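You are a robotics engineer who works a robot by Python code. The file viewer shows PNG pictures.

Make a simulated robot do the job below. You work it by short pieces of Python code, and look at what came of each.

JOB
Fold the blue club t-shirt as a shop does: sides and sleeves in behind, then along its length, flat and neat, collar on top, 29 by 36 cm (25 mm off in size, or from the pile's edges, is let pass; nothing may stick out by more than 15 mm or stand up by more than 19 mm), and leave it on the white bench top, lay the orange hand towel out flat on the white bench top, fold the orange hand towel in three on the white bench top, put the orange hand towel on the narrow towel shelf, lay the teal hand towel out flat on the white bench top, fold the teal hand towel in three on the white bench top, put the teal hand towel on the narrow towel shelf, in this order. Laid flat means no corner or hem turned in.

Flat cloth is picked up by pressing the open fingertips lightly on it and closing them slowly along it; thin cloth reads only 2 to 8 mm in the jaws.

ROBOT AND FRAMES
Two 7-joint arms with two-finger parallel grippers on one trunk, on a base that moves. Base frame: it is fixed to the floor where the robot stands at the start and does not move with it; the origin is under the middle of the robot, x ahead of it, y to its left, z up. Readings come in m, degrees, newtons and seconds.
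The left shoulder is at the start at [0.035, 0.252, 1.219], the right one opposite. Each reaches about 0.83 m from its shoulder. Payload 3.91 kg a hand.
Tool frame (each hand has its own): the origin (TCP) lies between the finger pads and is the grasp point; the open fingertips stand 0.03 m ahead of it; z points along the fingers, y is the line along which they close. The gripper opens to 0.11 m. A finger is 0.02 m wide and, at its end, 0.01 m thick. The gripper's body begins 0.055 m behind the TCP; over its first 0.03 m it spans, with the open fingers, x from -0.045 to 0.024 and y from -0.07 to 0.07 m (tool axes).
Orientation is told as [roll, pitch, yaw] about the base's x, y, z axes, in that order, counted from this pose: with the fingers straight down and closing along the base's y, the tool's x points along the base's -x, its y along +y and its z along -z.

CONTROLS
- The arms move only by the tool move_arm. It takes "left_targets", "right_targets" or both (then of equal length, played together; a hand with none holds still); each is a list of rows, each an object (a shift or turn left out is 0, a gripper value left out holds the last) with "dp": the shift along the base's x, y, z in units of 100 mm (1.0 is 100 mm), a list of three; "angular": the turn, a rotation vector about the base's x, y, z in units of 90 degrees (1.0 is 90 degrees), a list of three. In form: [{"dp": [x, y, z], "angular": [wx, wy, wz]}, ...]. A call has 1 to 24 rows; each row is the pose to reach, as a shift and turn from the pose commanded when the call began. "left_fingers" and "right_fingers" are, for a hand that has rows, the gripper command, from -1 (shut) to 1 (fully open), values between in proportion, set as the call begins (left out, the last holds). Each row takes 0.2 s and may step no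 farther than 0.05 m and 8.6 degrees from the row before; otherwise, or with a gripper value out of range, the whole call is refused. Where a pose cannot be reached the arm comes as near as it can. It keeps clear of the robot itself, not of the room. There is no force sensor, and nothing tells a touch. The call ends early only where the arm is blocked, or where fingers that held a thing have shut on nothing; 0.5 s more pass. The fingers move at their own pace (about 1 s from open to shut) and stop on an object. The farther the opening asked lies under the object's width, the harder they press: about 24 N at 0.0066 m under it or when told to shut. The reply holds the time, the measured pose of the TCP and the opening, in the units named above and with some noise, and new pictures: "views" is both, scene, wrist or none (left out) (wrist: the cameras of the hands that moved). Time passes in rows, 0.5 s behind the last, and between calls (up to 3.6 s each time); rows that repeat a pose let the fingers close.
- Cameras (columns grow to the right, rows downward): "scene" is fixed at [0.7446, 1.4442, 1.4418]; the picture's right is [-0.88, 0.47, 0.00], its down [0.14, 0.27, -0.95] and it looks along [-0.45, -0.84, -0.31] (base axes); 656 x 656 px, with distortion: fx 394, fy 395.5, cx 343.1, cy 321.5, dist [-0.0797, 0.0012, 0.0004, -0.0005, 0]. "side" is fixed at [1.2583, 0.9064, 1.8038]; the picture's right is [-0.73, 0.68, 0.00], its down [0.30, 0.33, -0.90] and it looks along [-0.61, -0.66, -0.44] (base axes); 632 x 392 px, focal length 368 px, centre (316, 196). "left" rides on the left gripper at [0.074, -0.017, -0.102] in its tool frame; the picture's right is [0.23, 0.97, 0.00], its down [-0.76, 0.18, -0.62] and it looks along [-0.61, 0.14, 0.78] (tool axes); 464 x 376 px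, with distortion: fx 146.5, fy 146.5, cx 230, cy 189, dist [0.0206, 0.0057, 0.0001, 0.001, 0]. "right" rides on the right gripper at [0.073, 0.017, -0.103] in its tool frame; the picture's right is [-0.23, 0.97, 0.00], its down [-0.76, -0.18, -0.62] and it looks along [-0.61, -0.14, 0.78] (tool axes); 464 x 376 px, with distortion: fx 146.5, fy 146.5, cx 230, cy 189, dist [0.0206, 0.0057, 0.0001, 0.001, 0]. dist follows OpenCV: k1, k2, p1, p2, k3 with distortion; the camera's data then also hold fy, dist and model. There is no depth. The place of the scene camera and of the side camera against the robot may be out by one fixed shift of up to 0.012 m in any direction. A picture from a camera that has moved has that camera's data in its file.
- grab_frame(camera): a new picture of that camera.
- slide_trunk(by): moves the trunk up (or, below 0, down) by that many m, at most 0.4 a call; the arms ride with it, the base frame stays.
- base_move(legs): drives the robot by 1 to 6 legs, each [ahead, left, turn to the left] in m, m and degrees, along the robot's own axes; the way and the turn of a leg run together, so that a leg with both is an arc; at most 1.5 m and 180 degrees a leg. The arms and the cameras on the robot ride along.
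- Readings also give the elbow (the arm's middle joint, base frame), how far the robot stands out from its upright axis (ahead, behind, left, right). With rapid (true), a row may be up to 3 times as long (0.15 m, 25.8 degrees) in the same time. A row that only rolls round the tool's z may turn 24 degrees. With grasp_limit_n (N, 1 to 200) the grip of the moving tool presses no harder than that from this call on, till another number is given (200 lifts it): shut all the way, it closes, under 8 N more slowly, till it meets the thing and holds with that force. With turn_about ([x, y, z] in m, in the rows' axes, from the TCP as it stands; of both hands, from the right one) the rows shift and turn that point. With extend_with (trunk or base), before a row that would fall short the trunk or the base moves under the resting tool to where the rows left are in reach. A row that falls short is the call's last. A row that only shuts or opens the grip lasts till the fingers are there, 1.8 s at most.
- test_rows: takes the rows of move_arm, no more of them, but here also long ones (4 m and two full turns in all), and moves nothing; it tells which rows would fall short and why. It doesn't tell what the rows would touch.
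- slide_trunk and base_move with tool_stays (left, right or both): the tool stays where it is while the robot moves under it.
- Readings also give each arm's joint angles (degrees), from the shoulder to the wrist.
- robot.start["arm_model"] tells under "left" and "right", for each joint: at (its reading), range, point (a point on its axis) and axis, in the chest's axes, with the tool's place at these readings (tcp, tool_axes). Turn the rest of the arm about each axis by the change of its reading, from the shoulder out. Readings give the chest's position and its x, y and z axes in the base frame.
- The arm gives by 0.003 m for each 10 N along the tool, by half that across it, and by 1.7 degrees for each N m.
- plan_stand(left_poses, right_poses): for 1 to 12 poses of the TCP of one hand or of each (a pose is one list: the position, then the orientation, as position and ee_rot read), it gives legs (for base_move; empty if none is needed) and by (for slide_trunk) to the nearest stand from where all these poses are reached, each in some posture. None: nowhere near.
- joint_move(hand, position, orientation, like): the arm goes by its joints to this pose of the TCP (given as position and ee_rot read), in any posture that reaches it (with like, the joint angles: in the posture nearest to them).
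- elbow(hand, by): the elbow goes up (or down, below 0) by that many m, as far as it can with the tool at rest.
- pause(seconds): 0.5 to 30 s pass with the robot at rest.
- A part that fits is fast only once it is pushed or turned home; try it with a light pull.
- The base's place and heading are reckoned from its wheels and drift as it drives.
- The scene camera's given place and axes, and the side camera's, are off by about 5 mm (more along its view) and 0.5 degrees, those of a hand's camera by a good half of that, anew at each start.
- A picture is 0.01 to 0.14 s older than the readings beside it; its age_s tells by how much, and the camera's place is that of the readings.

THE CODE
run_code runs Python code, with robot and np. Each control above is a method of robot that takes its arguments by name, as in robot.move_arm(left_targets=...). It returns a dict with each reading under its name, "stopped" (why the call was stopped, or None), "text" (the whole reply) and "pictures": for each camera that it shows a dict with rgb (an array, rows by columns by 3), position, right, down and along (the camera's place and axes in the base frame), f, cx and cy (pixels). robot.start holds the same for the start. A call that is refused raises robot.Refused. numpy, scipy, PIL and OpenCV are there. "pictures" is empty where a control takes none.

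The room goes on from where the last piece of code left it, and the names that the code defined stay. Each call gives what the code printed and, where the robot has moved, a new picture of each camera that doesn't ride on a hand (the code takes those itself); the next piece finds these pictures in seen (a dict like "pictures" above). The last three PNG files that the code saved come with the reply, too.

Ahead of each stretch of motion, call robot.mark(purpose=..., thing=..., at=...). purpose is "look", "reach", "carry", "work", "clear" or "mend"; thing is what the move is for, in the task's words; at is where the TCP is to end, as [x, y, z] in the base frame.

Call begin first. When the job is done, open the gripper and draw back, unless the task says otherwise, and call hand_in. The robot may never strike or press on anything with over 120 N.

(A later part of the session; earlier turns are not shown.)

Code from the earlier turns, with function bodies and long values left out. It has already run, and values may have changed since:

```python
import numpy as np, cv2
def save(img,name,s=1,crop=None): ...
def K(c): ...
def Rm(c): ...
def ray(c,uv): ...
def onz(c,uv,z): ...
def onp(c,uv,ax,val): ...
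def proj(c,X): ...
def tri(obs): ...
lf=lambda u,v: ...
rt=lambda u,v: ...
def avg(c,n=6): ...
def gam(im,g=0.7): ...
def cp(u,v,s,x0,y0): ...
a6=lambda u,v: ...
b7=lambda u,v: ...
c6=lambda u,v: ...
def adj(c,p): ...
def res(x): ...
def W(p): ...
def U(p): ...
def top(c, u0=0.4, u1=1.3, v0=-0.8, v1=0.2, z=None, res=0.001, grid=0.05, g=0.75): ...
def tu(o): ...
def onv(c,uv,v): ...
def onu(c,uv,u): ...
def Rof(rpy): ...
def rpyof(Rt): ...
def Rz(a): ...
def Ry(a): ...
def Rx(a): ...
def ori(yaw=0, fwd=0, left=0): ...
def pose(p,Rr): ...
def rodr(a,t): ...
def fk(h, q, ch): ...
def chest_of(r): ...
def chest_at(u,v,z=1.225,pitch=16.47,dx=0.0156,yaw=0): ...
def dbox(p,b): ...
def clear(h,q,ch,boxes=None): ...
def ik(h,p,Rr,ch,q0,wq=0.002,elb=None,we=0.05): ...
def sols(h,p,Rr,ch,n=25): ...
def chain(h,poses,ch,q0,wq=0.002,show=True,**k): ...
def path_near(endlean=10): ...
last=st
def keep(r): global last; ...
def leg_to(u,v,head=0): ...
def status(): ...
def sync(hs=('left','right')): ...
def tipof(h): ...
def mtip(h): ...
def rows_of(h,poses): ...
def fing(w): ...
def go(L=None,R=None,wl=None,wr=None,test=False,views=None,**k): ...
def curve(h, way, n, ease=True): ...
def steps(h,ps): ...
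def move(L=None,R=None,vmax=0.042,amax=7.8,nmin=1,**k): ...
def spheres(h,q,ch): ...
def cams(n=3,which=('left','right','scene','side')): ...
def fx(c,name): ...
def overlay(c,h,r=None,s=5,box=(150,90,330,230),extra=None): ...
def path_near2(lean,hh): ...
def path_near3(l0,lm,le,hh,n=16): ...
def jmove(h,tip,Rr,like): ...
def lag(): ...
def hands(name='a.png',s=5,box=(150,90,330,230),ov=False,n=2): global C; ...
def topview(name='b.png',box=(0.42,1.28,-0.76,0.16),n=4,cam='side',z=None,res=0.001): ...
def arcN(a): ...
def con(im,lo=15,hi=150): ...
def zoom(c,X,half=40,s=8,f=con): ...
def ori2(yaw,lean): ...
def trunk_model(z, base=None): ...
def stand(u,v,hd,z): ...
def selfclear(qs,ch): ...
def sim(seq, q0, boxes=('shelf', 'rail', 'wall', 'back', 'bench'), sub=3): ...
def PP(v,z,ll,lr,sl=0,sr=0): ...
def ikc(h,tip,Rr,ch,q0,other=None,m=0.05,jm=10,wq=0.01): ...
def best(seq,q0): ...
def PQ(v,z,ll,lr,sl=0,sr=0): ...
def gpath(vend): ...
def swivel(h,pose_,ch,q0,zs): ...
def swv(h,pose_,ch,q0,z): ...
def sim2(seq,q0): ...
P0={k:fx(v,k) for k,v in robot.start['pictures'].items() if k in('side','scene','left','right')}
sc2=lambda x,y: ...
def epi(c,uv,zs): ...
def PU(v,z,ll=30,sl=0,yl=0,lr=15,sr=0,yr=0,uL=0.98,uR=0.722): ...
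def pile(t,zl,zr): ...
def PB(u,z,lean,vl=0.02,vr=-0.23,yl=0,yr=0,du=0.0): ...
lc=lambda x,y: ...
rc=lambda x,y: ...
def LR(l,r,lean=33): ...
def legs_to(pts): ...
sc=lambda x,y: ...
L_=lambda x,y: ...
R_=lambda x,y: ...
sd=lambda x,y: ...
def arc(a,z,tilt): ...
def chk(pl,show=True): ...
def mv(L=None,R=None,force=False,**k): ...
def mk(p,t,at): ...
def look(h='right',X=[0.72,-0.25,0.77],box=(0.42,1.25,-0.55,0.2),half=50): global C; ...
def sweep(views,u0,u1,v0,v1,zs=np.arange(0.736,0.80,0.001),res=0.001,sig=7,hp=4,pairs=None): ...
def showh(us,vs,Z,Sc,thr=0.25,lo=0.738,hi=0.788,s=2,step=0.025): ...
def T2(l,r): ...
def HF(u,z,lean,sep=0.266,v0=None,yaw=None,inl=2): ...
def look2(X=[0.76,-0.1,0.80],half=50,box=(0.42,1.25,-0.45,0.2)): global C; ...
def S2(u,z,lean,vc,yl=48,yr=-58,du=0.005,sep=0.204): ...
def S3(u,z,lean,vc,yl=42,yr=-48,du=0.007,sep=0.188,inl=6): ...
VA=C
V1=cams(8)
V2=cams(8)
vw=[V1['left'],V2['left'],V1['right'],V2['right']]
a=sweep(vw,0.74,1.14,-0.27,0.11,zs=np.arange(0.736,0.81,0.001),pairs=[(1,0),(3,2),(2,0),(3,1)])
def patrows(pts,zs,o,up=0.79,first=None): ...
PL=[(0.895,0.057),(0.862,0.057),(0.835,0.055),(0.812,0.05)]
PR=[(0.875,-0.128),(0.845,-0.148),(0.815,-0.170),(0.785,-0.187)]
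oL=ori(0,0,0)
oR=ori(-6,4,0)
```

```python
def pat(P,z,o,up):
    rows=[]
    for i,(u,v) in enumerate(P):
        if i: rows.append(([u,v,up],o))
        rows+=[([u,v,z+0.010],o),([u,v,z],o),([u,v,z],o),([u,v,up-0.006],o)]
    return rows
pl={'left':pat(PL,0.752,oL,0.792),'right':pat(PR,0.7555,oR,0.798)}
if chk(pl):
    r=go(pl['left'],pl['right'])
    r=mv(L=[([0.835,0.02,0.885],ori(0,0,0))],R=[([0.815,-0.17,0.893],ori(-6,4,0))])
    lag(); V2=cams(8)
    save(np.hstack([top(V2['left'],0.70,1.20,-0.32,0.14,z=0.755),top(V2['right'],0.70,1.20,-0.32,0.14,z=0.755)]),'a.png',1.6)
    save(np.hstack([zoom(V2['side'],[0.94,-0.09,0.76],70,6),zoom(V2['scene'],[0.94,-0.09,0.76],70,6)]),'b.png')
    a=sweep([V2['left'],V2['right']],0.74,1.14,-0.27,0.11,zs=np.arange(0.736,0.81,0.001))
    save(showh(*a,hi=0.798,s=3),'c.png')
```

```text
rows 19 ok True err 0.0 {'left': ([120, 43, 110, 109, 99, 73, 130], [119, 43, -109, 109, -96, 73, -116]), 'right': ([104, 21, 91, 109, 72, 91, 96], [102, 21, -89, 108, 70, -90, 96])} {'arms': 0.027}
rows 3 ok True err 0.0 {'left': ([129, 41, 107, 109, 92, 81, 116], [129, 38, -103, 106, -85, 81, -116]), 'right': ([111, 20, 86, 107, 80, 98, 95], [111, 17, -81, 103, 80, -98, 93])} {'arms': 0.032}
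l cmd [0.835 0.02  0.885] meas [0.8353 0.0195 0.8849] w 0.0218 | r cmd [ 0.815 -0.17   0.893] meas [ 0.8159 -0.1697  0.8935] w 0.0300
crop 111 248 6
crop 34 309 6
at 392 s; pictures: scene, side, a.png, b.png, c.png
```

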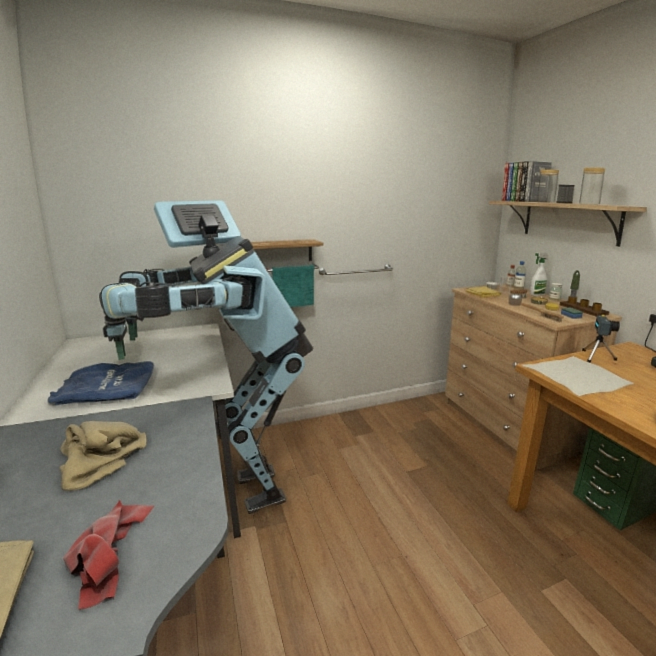

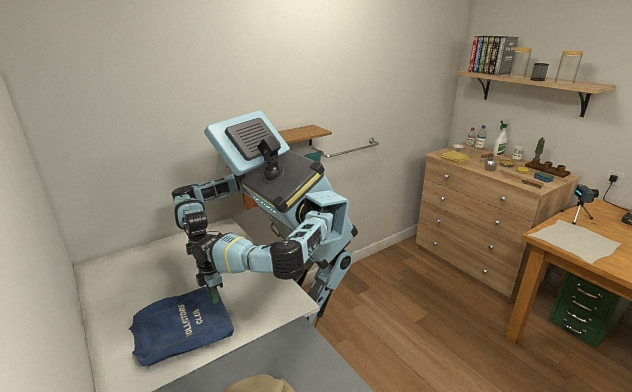

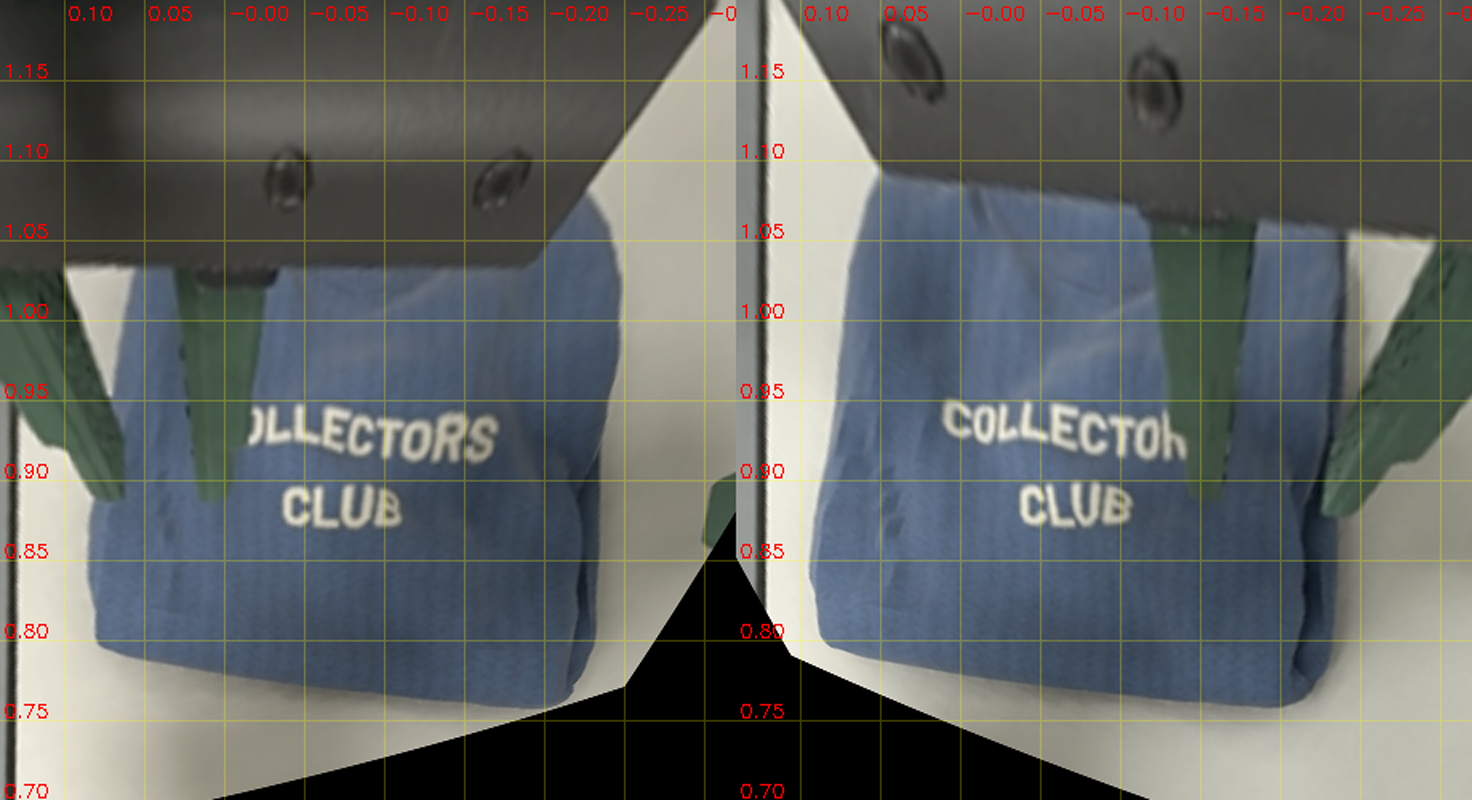

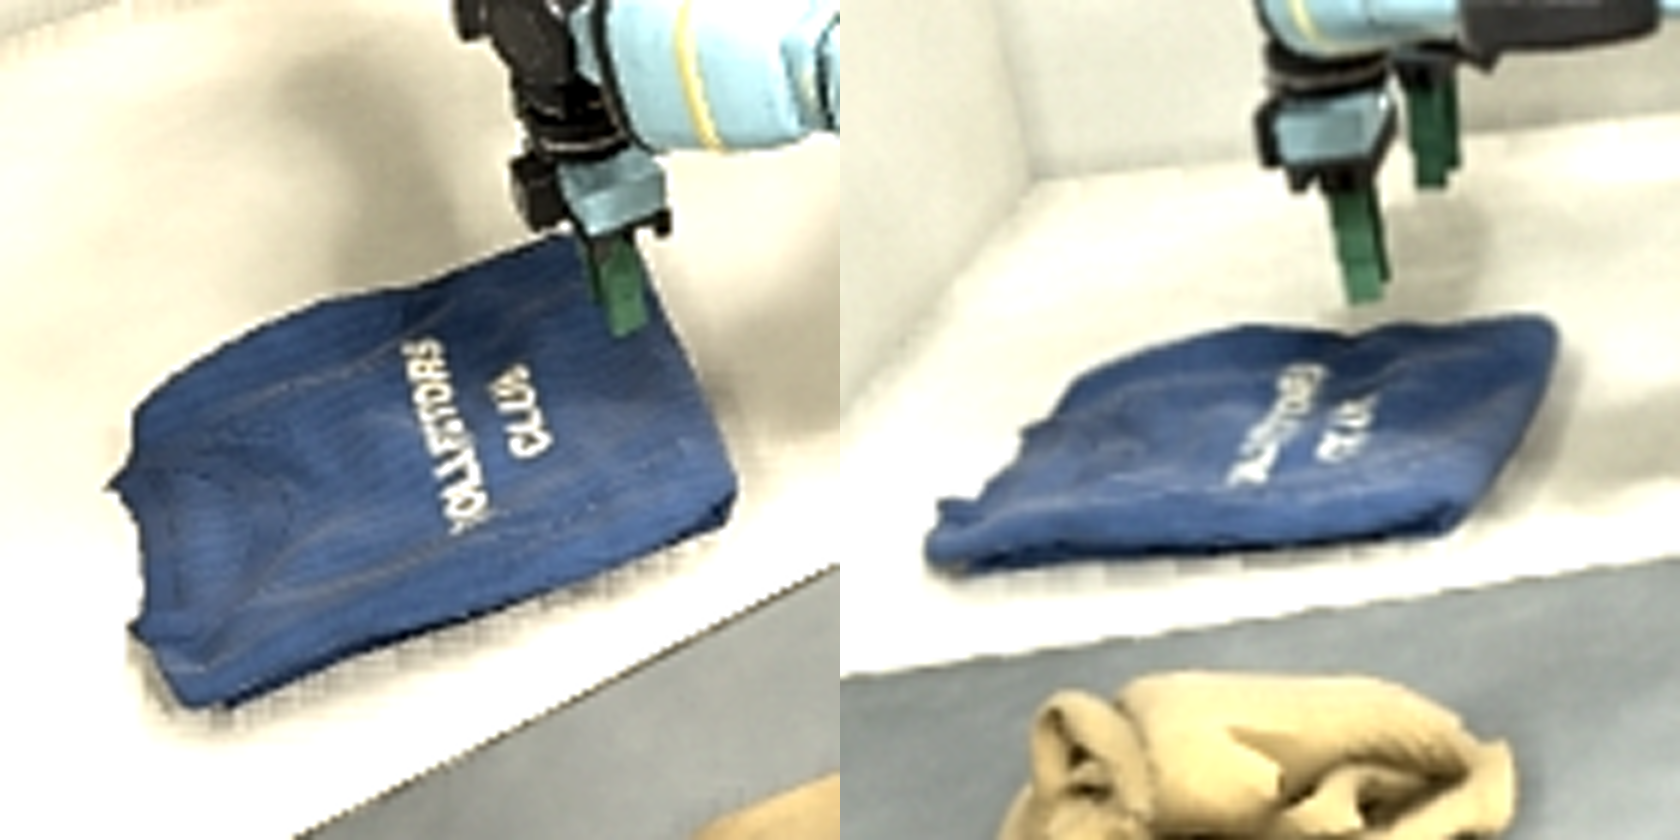

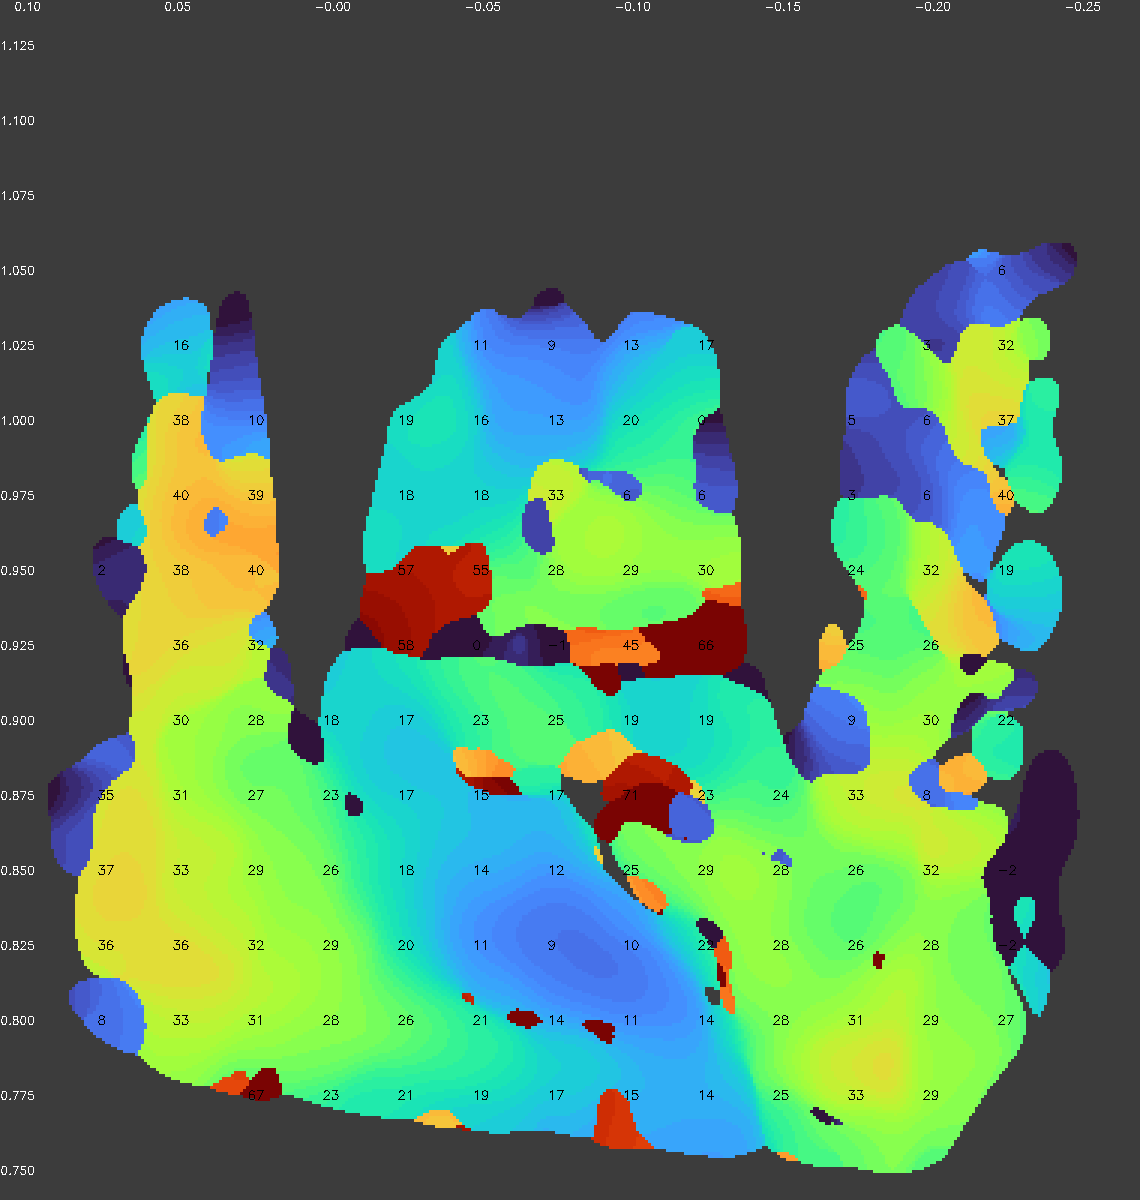

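```python
print([k for k in robot.start['pictures']])
c0=P0['side'] if isinstance(P0,dict) and 'side' in P0 else None
print(type(P0), list(P0.keys()) if isinstance(P0,dict) else None)
try:
    save(top(fx(c0,'side'),0.42,1.28,-0.78,0.2),'a.png',1.2)
except Exception as e: print(e)
save(np.hstack([gam(V2['left']['rgb'][:230,20:330],0.6),gam(V2['right']['rgb'][:230,150:460],0.6)]),'b.png',3)
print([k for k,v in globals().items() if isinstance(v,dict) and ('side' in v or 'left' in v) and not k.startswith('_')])
```

```text
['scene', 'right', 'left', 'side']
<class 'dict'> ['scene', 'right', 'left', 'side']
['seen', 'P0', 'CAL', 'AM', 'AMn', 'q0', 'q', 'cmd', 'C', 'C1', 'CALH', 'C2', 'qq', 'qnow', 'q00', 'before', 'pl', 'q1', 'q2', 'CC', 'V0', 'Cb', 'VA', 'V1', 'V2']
at 392 s; pictures: a.png, b.png
```

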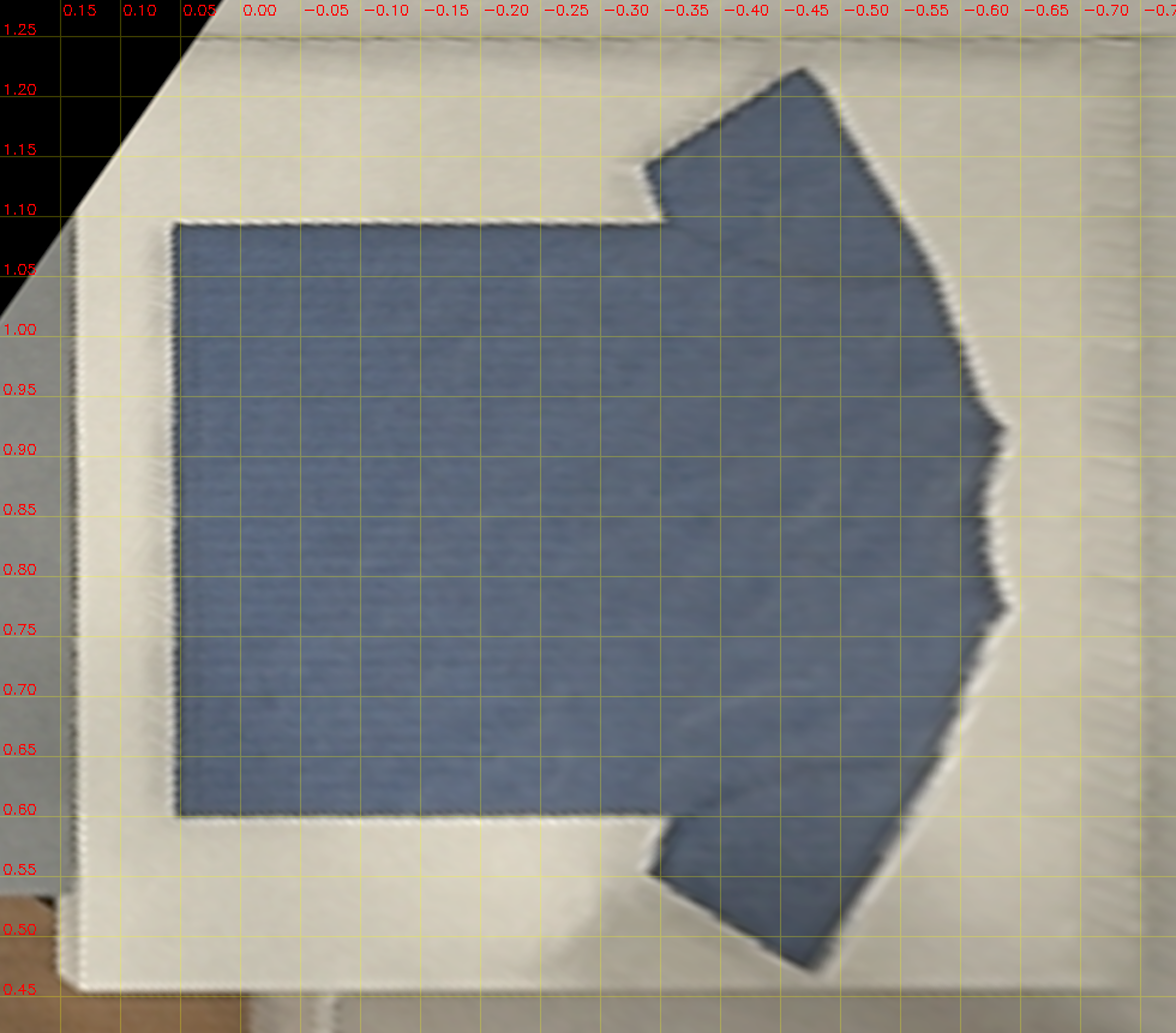

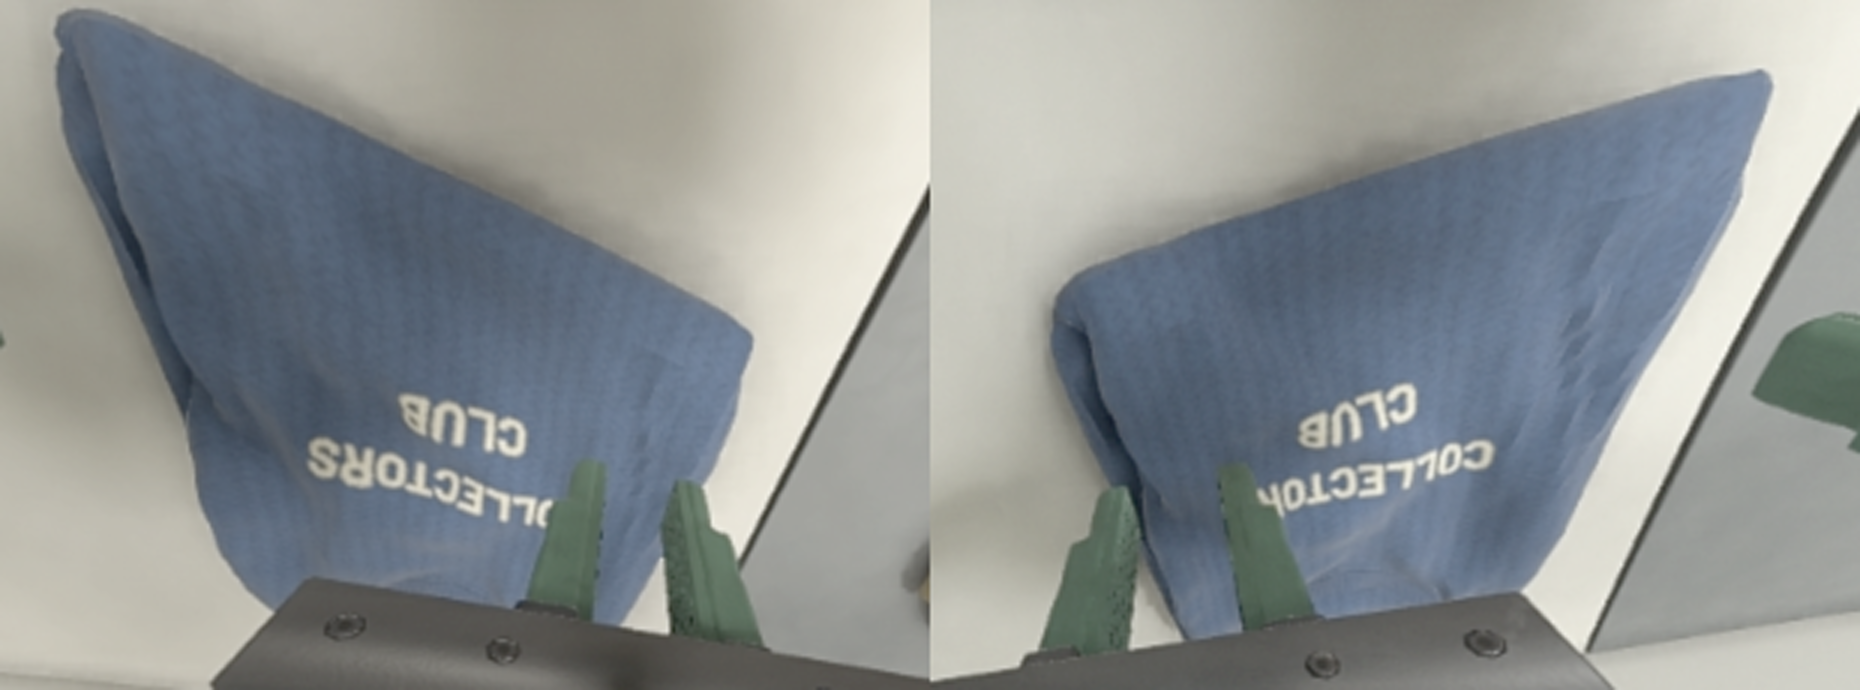

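```python
print('left tip',tu([(VA['left'],(375/2,279/2)),(VA['right'],((1636-928)/2,218/2))]))
print('right tip',tu([(VA['left'],(214/2,204/2)),(VA['right'],((1463-928)/2,267/2))]))
Fs=(0.3467,-0.1709,2.8,1.119)
q0={h:np.array(last[h+'_joint angles'],float) for h in('left','right')}
oL=ori(0,0,0); oR=ori(-6,4,0)
seq=[(Fs,([0.93,0.045,0.755],oL),([0.945,-0.205,0.757],oR)),
(Fs,([1.02,0.035,0.755],ori(0,10,0)),([1.02,-0.212,0.757],ori(-6,10,0))),
(Fs,([0.93,0.04,0.755],oL),([0.91,-0.19,0.757],oR)),
(Fs,([0.93,-0.10,0.755],ori(-8,0,0)),([0.91,-0.33,0.757],oR)),
(Fs,([0.93,-0.235,0.755],oL),([0.91,-0.465,0.757],oR)),
(Fs,([0.83,-0.235,0.755],oL),([0.81,-0.465,0.757],oR)),
(Fs,([0.83,-0.235,0.89],oL),([0.81,-0.465,0.89],oR))]
_=sim2(seq,q0)
```

```text
left tip (array([ 1.1204, -0.0375,  0.7617]), [0.0009, 0.0009])
right tip (array([ 1.1123, -0.1739,  0.7438]), [0.0011, 0.0011])
(0.347, -0.171, 2.8, 1.119) [0.93  0.045 0.755] {}
       l [ 114   27 -107   74  -89   71 -136] e0.000 [0.7  0.23 1.08] r [102  13 -88  68  73 -81  65] e0.000 [ 0.75 -0.45  1.02]
(0.347, -0.171, 2.8, 1.119) [1.02  0.035 0.755] {}
       l [ 111   17 -105   53  -91   64 -145] e0.000 [0.72 0.17 1.06] r [104   6 -87  48  71 -74  53] e0.000 [ 0.75 -0.41  1.03]
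(0.347, -0.171, 2.8, 1.119) [0.93  0.04  0.755] {}
       l [ 114   27 -107   74  -88   71 -135] e0.000 [0.7  0.22 1.08] r [102  14 -89  77  71 -82  72] e0.000 [ 0.74 -0.46  1.02]
(0.347, -0.171, 2.8, 1.119) [ 0.93  -0.1    0.755] {}
       l [ 112    8 -106   63  -88   72 -135] e0.000 [0.73 0.12 1.07] r [101  35 -88  90  73 -80  65] e0.000 [ 0.71 -0.57  1.03]
(0.347, -0.171, 2.8, 1.119) [ 0.93  -0.235  0.755] {'rwall': 0.028, 'lchest': 0.011}
       l [ 108  -19 -104   31  -86   76 -132] e0.000 [ 0.71 -0.03  1.05] r [100  52 -87  91  76 -76  50] e0.000 [ 0.66 -0.65  1.04]
(0.347, -0.171, 2.8, 1.119) [ 0.83  -0.235  0.755] {'rshelf': 0.036, 'rrail': 0.025, 'rwall': -0.018, 'lchest': 0.021}
       l [ 112   -5 -107   73  -91   73 -104] e0.000 [0.73 0.04 1.07] r [ 97  64 -89 115  71 -76  63] e0.000 [ 0.6  -0.7   1.05]
(0.347, -0.171, 2.8, 1.119) [ 0.83  -0.235  0.89 ] {'rshelf': 0.019, 'rrail': 0.024, 'rwall': -0.026, 'lchest': 0.022, 'lhead': 0.013}
       l [ 125   -3  -98   78  -82   83 -103] e0.000 [0.73 0.06 1.14] r [111  66 -81 120  85 -91  62] e0.000 [ 0.6  -0.7   1.09]
at 392 s; pictures: none, as the robot has not moved
```

```python
mk('work','pat the side folds of the blue t-shirt flat',[1.0,-0.09,0.78])
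PL=[(1.03,0.026),(0.997,0.032),(0.965,0.036),(0.932,0.04)]
PR=[(0.99,-0.15),(1.018,-0.208),(0.985,-0.21),(0.95,-0.203)]
oL=ori(0,6,0); oR=ori(-6,6,0)
r=mv(L=[([0.96,0.026,0.84],oL),([*PL[0],0.797],oL)],R=[([0.93,-0.16,0.845],oR),([*PR[0],0.80],oR)],wl=0.024,wr=0.022)
pl={'left':pat(PL,0.7525,oL,0.792),'right':pat(PR,0.756,oR,0.796)}
if r and chk(pl):
    r=go(pl['left'],pl['right'])
    r=mv(L=[([0.88,0.03,0.885],ori(0,2,0))],R=[([0.86,-0.24,0.88],ori(-6,4,0))])
    lag(); V1=cams(8)
    save(np.hstack([top(V1['left'],0.70,1.20,-0.32,0.14,z=0.755),top(V1['right'],0.70,1.20,-0.32,0.14,z=0.755)]),'a.png',1.6)
    save(np.hstack([zoom(V1['side'],[0.94,-0.09,0.76],70,6),zoom(V1['scene'],[0.94,-0.09,0.76],70,6)]),'b.png')
    a=sweep([V1['left'],V1['right']],0.74,1.14,-0.27,0.11,zs=np.arange(0.74,0.795,0.001))
    save(showh(*a,hi=0.798,s=3),'c.png')
```

```text
rows 6 ok True err 0.0 {'left': ([128, 36, 104, 100, 89, 80, 149], [115, 14, -103, 47, -87, 72, -149]), 'right': ([111, 16, 85, 97, 79, 97, 89], [108, 0, -85, 48, 74, -82, 58])} {'rchest': 0.045, 'arms': 0.022}
rows 19 ok True err 0.0 {'left': ([119, 31, 107, 84, 96, 72, 152], [118, 31, -106, 84, -94, 69, -128]), 'right': ([107, 14, 86, 73, 74, 85, 67], [105, 14, -85, 72, 71, -84, 67])} {'rchest': 0.044, 'arms': 0.022}
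Traceback (most recent call last):
  File "code207", line 8, in <module>
    r=go(pl['left'],pl['right'])
  File "code14", line 25, in go
    r=keep(robot.move_arm(**a,**k))
           ~~~~~~~~~~~~~~^^^^^^^^^
Refused: row 5 steps farther than a row can; nothing moved
at 394 s; pictures: scene, side
```

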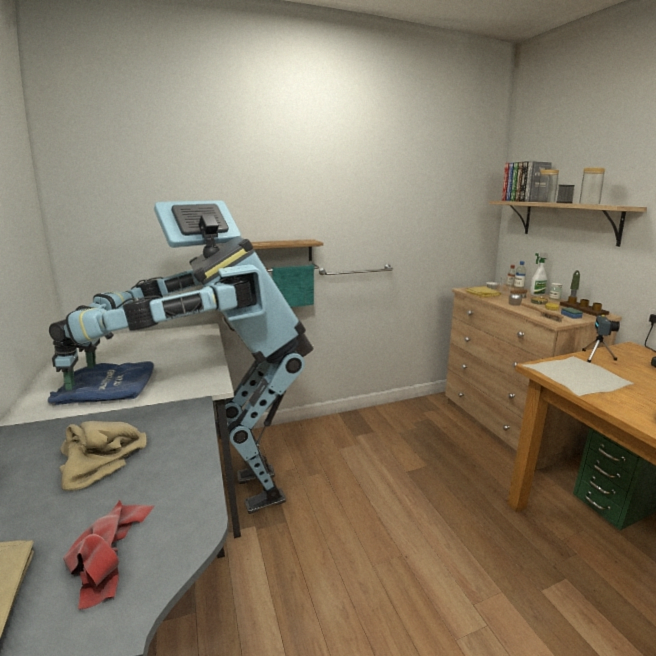

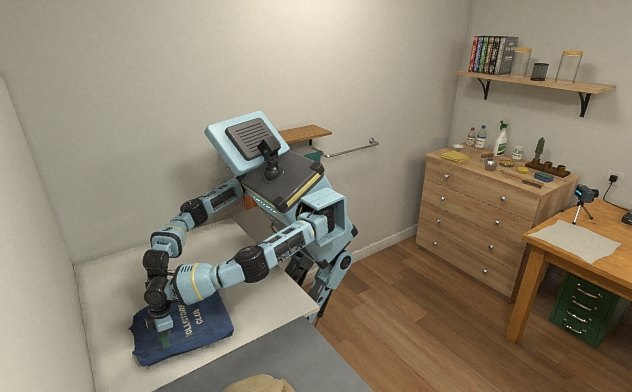

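```python
def pat(P,z,o,up,mid=()):
    rows=[]
    for i,(u,v) in enumerate(P):
        if i in mid: rows.append(([(u+P[i-1][0])/2,(v+P[i-1][1])/2,up+0.002],o))
        if i: rows.append(([u,v,up],o))
        rows+=[([u,v,z+0.010],o),([u,v,z],o),([u,v,z],o),([u,v,up-0.006],o)]
    return rows
pl={'left':pat(PL,0.7525,oL,0.792,(1,)),'right':pat(PR,0.756,oR,0.796,(1,))}
if chk(pl):
    r=go(pl['left'],pl['right'])
    mk('reach','right side of the blue t-shirt',[0.85,-0.26,0.80])
    r=mv(L=[([0.88,0.03,0.885],ori(0,2,0))],R=[([0.86,-0.24,0.88],ori(-6,4,0))])
    lag(); V1=cams(8)
    save(np.hstack([top(V1['left'],0.70,1.20,-0.32,0.14,z=0.755),top(V1['right'],0.70,1.20,-0.32,0.14,z=0.755)]),'a.png',1.6)
    save(np.hstack([zoom(V1['side'],[0.94,-0.09,0.76],70,6),zoom(V1['scene'],[0.94,-0.09,0.76],70,6)]),'b.png')
    a=sweep([V1['left'],V1['right']],0.74,1.14,-0.27,0.11,zs=np.arange(0.74,0.795,0.001))
    save(showh(*a,hi=0.798,s=3),'c.png')
```

```text
rows 20 ok True err 0.0 {'left': ([119, 31, 107, 84, 96, 72, 152], [118, 31, -106, 84, -94, 69, -128]), 'right': ([107, 14, 86, 73, 74, 85, 67], [105, 14, -85, 72, 71, -84, 67])} {'rchest': 0.044, 'arms': 0.022}
rows 4 ok True err 0.0 {'left': ([128, 36, 106, 97, 93, 81, 127], [128, 36, -103, 97, -85, 81, -123]), 'right': ([110, 27, 85, 101, 79, 96, 82], [110, 27, -81, 101, 79, -96, 82])} {}
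l cmd [0.88  0.03  0.885] meas [0.8799 0.0304 0.8846] w 0.0248 | r cmd [ 0.86 -0.24  0.88] meas [ 0.8608 -0.2404  0.88  ] w 0.0218
crop 111 248 6
crop 34 309 6
at 400 s; pictures: scene, side, a.png, b.png, c.png
```

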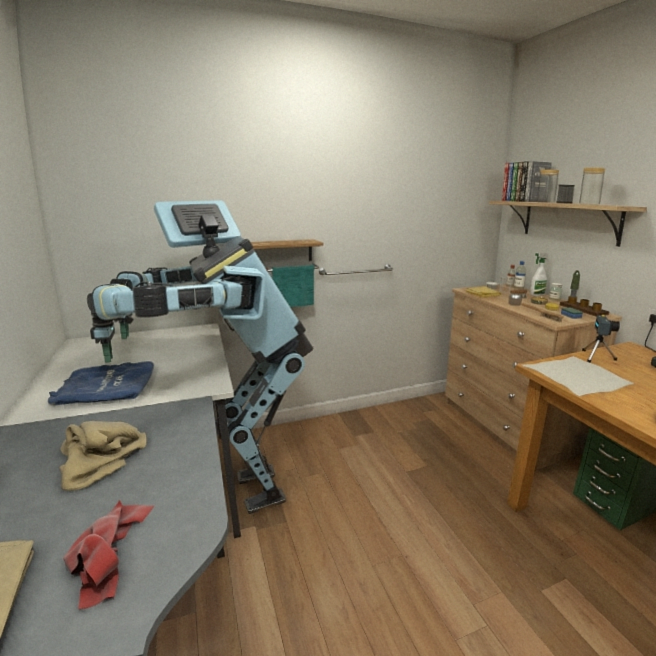

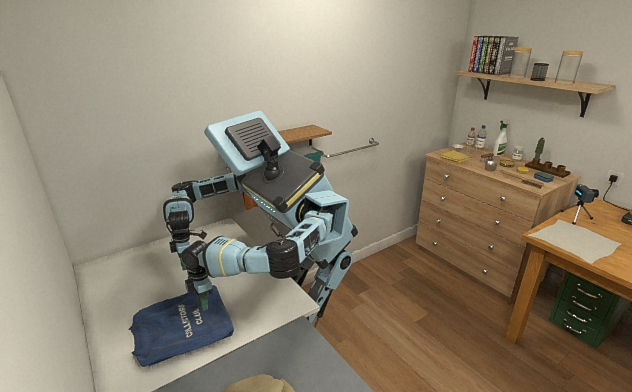

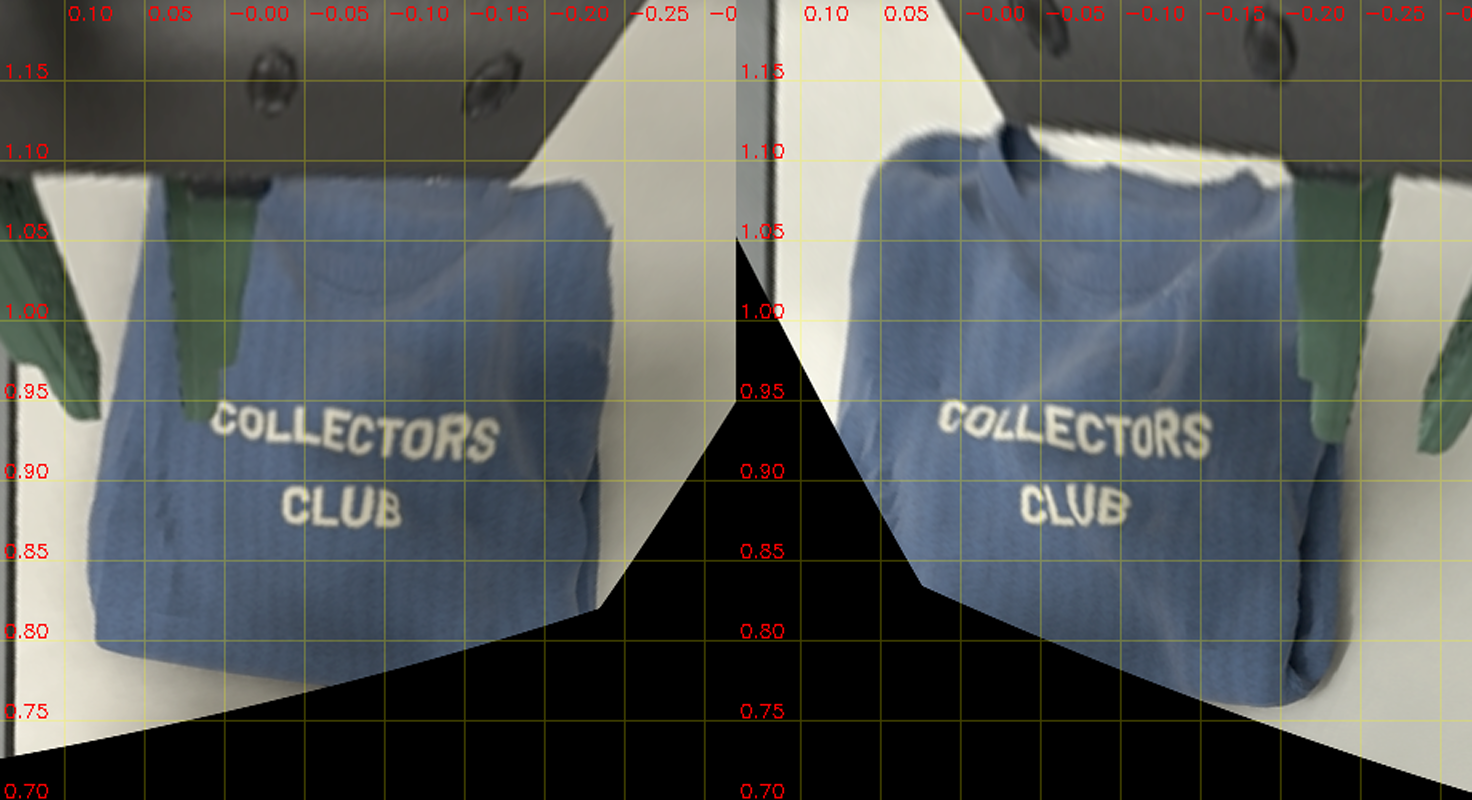

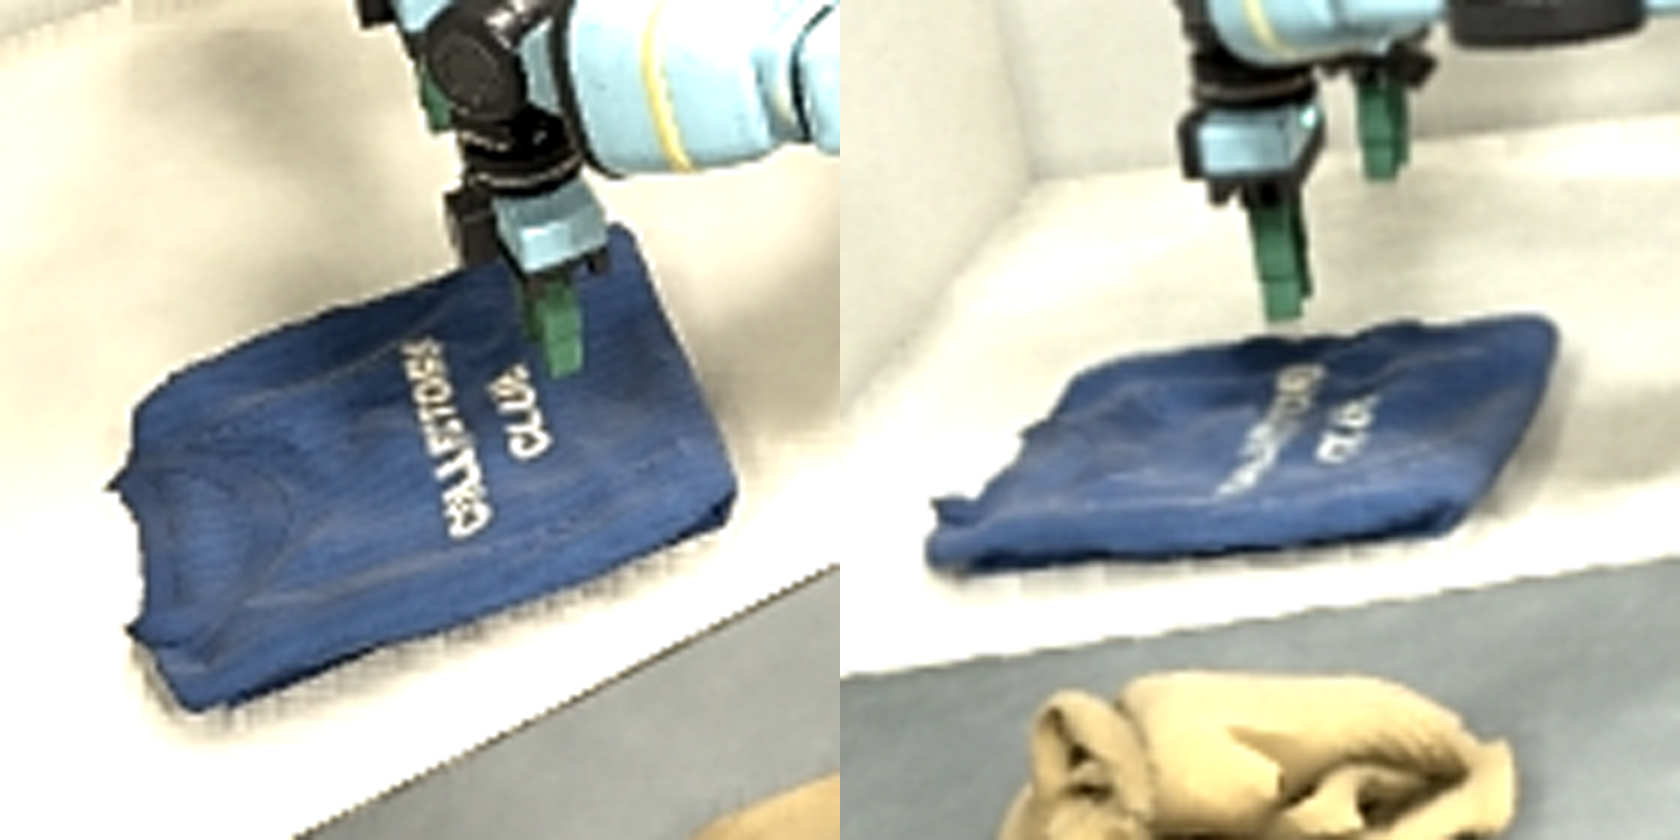

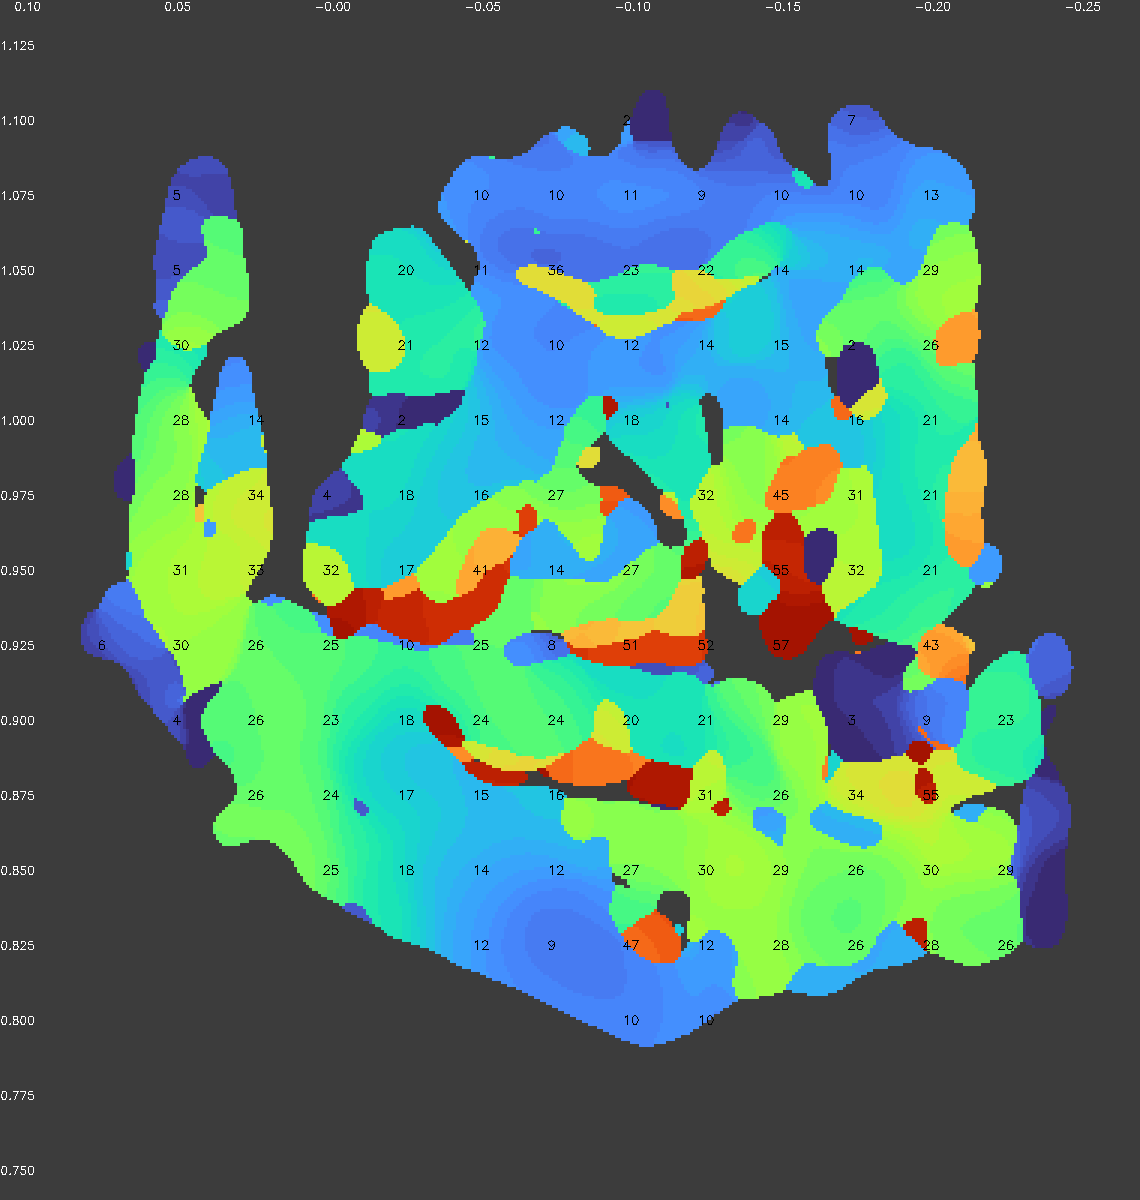

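```python
q0={h:np.array(last[h+'_joint angles'],float) for h in('left','right')}
for yw in(88,-92):
    print(yw)
    seq=[(Fs,(tipof('left'),ori(0,2,0)),(tipof('right'),ori(-6,4,0))),
    (Fs,([0.84,-0.06,0.80],ori(0,0,-10)),([0.835,-0.265,0.80],ori(yw,0,8))),
    (Fs,([0.84,-0.075,0.746],ori(0,0,-10)),([0.835,-0.228,0.742],ori(yw,0,8))),
    (Fs,([0.89,0.03,0.755],ori(0,0,0)),([0.89,-0.175,0.757],ori(yw,0,0))),
    (Fs,([0.92,-0.235,0.755],ori(0,0,0)),([0.92,-0.435,0.757],ori(yw,0,0)))]
    _=sim2(seq,q0)
```

```text
88
(0.347, -0.171, 2.8, 1.119) [0.88  0.03  0.885] {}
       l [ 128   35 -104   96  -85   80 -124] e0.000 [0.68 0.27 1.15] r [110  27 -81 100  80 -95  81] e0.000 [ 0.74 -0.53  1.07]
(0.347, -0.171, 2.8, 1.119) [ 0.84 -0.06  0.8 ] {}
       l [ 117   30 -104   99  -89   66 -115] e0.000 [0.7  0.24 1.1 ] r [104  36 -88 105  80 -79 -17] e0.000 [ 0.71 -0.58  1.04]
(0.347, -0.171, 2.8, 1.119) [ 0.84  -0.075  0.746] {}
       l [ 112   26 -107   94  -93   62 -114] e0.000 [0.7  0.22 1.07] r [ 99  29 -91  98  74 -75 -15] e0.000 [ 0.72 -0.54  1.01]
(0.347, -0.171, 2.8, 1.119) [0.89  0.03  0.755] {}
       l [ 115   30 -109   86  -91   69 -127] e0.000 [0.69 0.24 1.08] r [104  12 -91  76  77 -82 -20] e0.000 [ 0.75 -0.44  1.03]
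(0.347, -0.171, 2.8, 1.119) [ 0.92  -0.235  0.755] {'lchest': 0.015}
       l [ 109  -16 -104   38  -87   76 -128] e0.000 [ 0.71 -0.02  1.05] r [104  45 -90  85  80 -78 -44] e0.000 [ 0.68 -0.62  1.04]
-92
(0.347, -0.171, 2.8, 1.119) [0.88  0.03  0.885] {}
       l [ 128   35 -104   96  -85   80 -124] e0.000 [0.68 0.27 1.15] r [110  27 -81 100  80 -95  81] e0.000 [ 0.74 -0.53  1.07]
(0.347, -0.171, 2.8, 1.119) [ 0.84 -0.06  0.8 ] {}
       l [ 117   30 -104   99  -89   66 -115] e0.000 [0.7  0.24 1.1 ] r [ 95  35 -76 105  74 -87 162] e0.000 [ 0.7  -0.57  1.  ]
(0.347, -0.171, 2.8, 1.119) [ 0.84  -0.075  0.746] {'arms': 0.014}
       l [ 112   26 -107   94  -93   62 -114] e0.000 [0.7  0.22 1.07] r [ 91  28 -80  98  68 -82 162] e0.000 [ 0.71 -0.54  0.97]
(0.347, -0.171, 2.8, 1.119) [0.89  0.03  0.755] {'arms': 0.018}
       l [ 115   30 -109   86  -91   69 -127] e0.000 [0.69 0.24 1.08] r [ 97  12 -82  76  69 -89 158] e0.000 [ 0.74 -0.44  0.99]
(0.347, -0.171, 2.8, 1.119) [ 0.92  -0.235  0.755] {'lchest': 0.015, 'arms': 0.023}
       l [ 109  -16 -104   38  -87   76 -128] e0.000 [ 0.71 -0.02  1.05] r [ 96  44 -78  85  74 -84 134] e0.000 [ 0.68 -0.62  1.02]
at 400 s; pictures: none, as the robot has not moved
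```

```python
oL=ori(0,0,-6); oR=ori(88,0,6)
mk('work','square up the side of the blue t-shirt',[0.842,-0.225,0.775])
r=mv(L=[([0.845,-0.05,0.82],oL),([0.84,-0.068,0.77],oL),([0.84,-0.068,0.7455],oL)],R=[([0.845,-0.262,0.80],oR),([0.842,-0.262,0.765],oR),([0.842,-0.26,0.744],oR)],wl=0.0,wr=0.06)
lag(); C=cams(4)
save(gam(np.hstack([C['left']['rgb'][:260],C['right']['rgb'][:260]]),0.6),'b.png',2)
```

```text
rows 17 ok True err 0.0 {'left': ([128, 35, 108, 100, 95, 80, 122], [114, 25, -108, 95, -95, 65, -112]), 'right': ([111, 34, 90, 104, 80, 95, 77], [100, 33, -90, 100, 74, -77, -17])} {}
l cmd [ 0.84   -0.068   0.7455] meas [ 0.8404 -0.0679  0.7457] w 0.0000 | r cmd [ 0.842 -0.26   0.744] meas [ 0.8423 -0.26    0.7436] w 0.0599
at 404 s; pictures: scene, side, b.png
```

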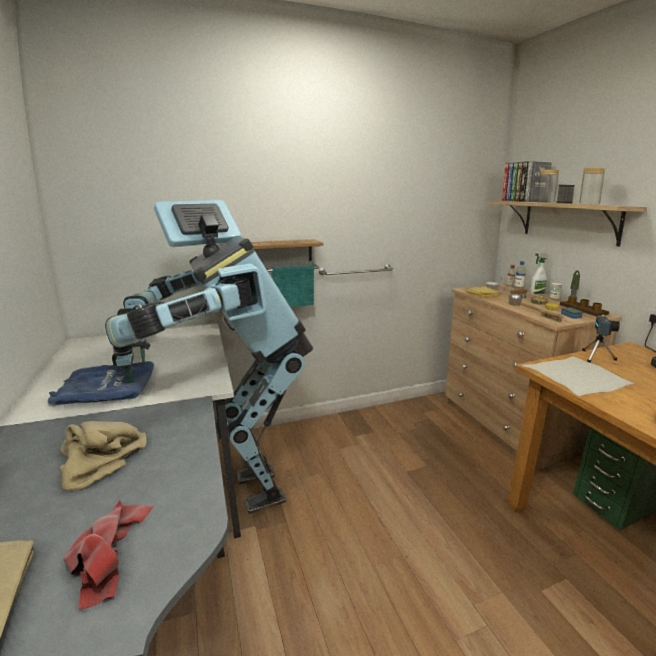

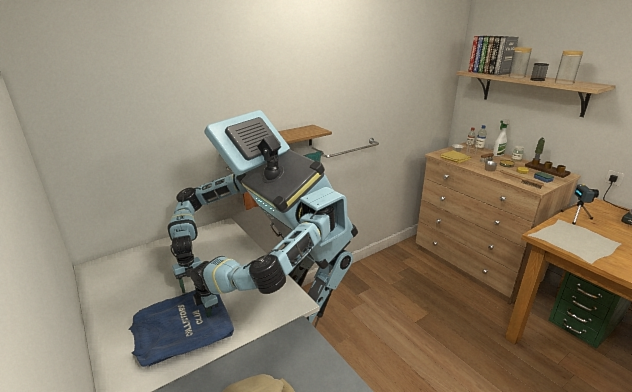

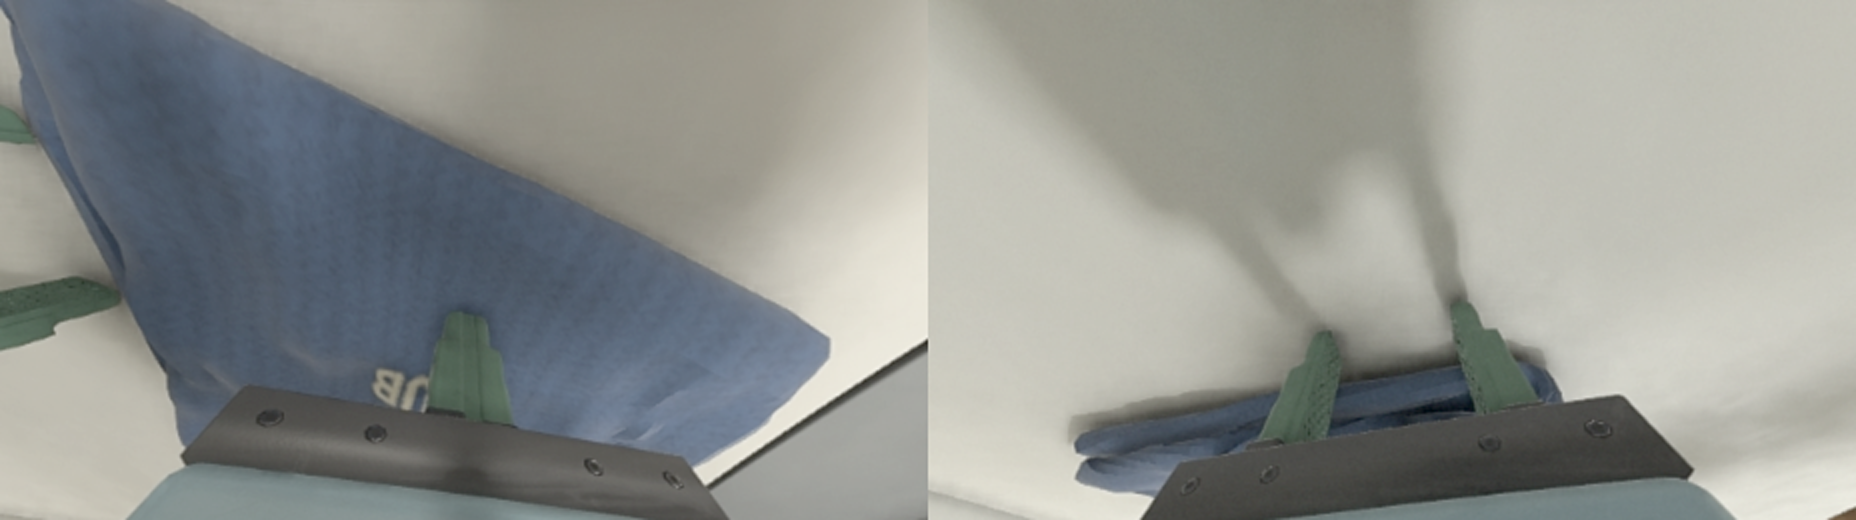

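```python
r=go(L=[([0.84,-0.068,0.7445],oL)]*4,R=[([0.842,v,0.7435],oR) for v in(-0.25,-0.24,-0.231,-0.223)])
lag(); C=cams(4)
save(gam(np.hstack([C['left']['rgb'][:260],C['right']['rgb'][:260]]),0.6),'b.png',2)
save(np.hstack([top(C['left'],0.70,1.20,-0.32,0.14,z=0.755),top(C['side'],0.70,1.20,-0.32,0.14,z=0.755)]),'a.png',1.6)
save(np.hstack([zoom(C['side'],[0.94,-0.09,0.76],70,6),zoom(C['scene'],[0.94,-0.09,0.76],70,6)]),'c.png')
```

```text
l cmd [ 0.84   -0.068   0.7445] meas [ 0.8404 -0.0674  0.7446] w 0.0000 | r cmd [ 0.842  -0.223   0.7435] meas [ 0.8426 -0.2228  0.7437] w 0.0599
crop 111 248 6
crop 34 309 6
at 405 s; pictures: scene, side, b.png, a.png, c.png
```

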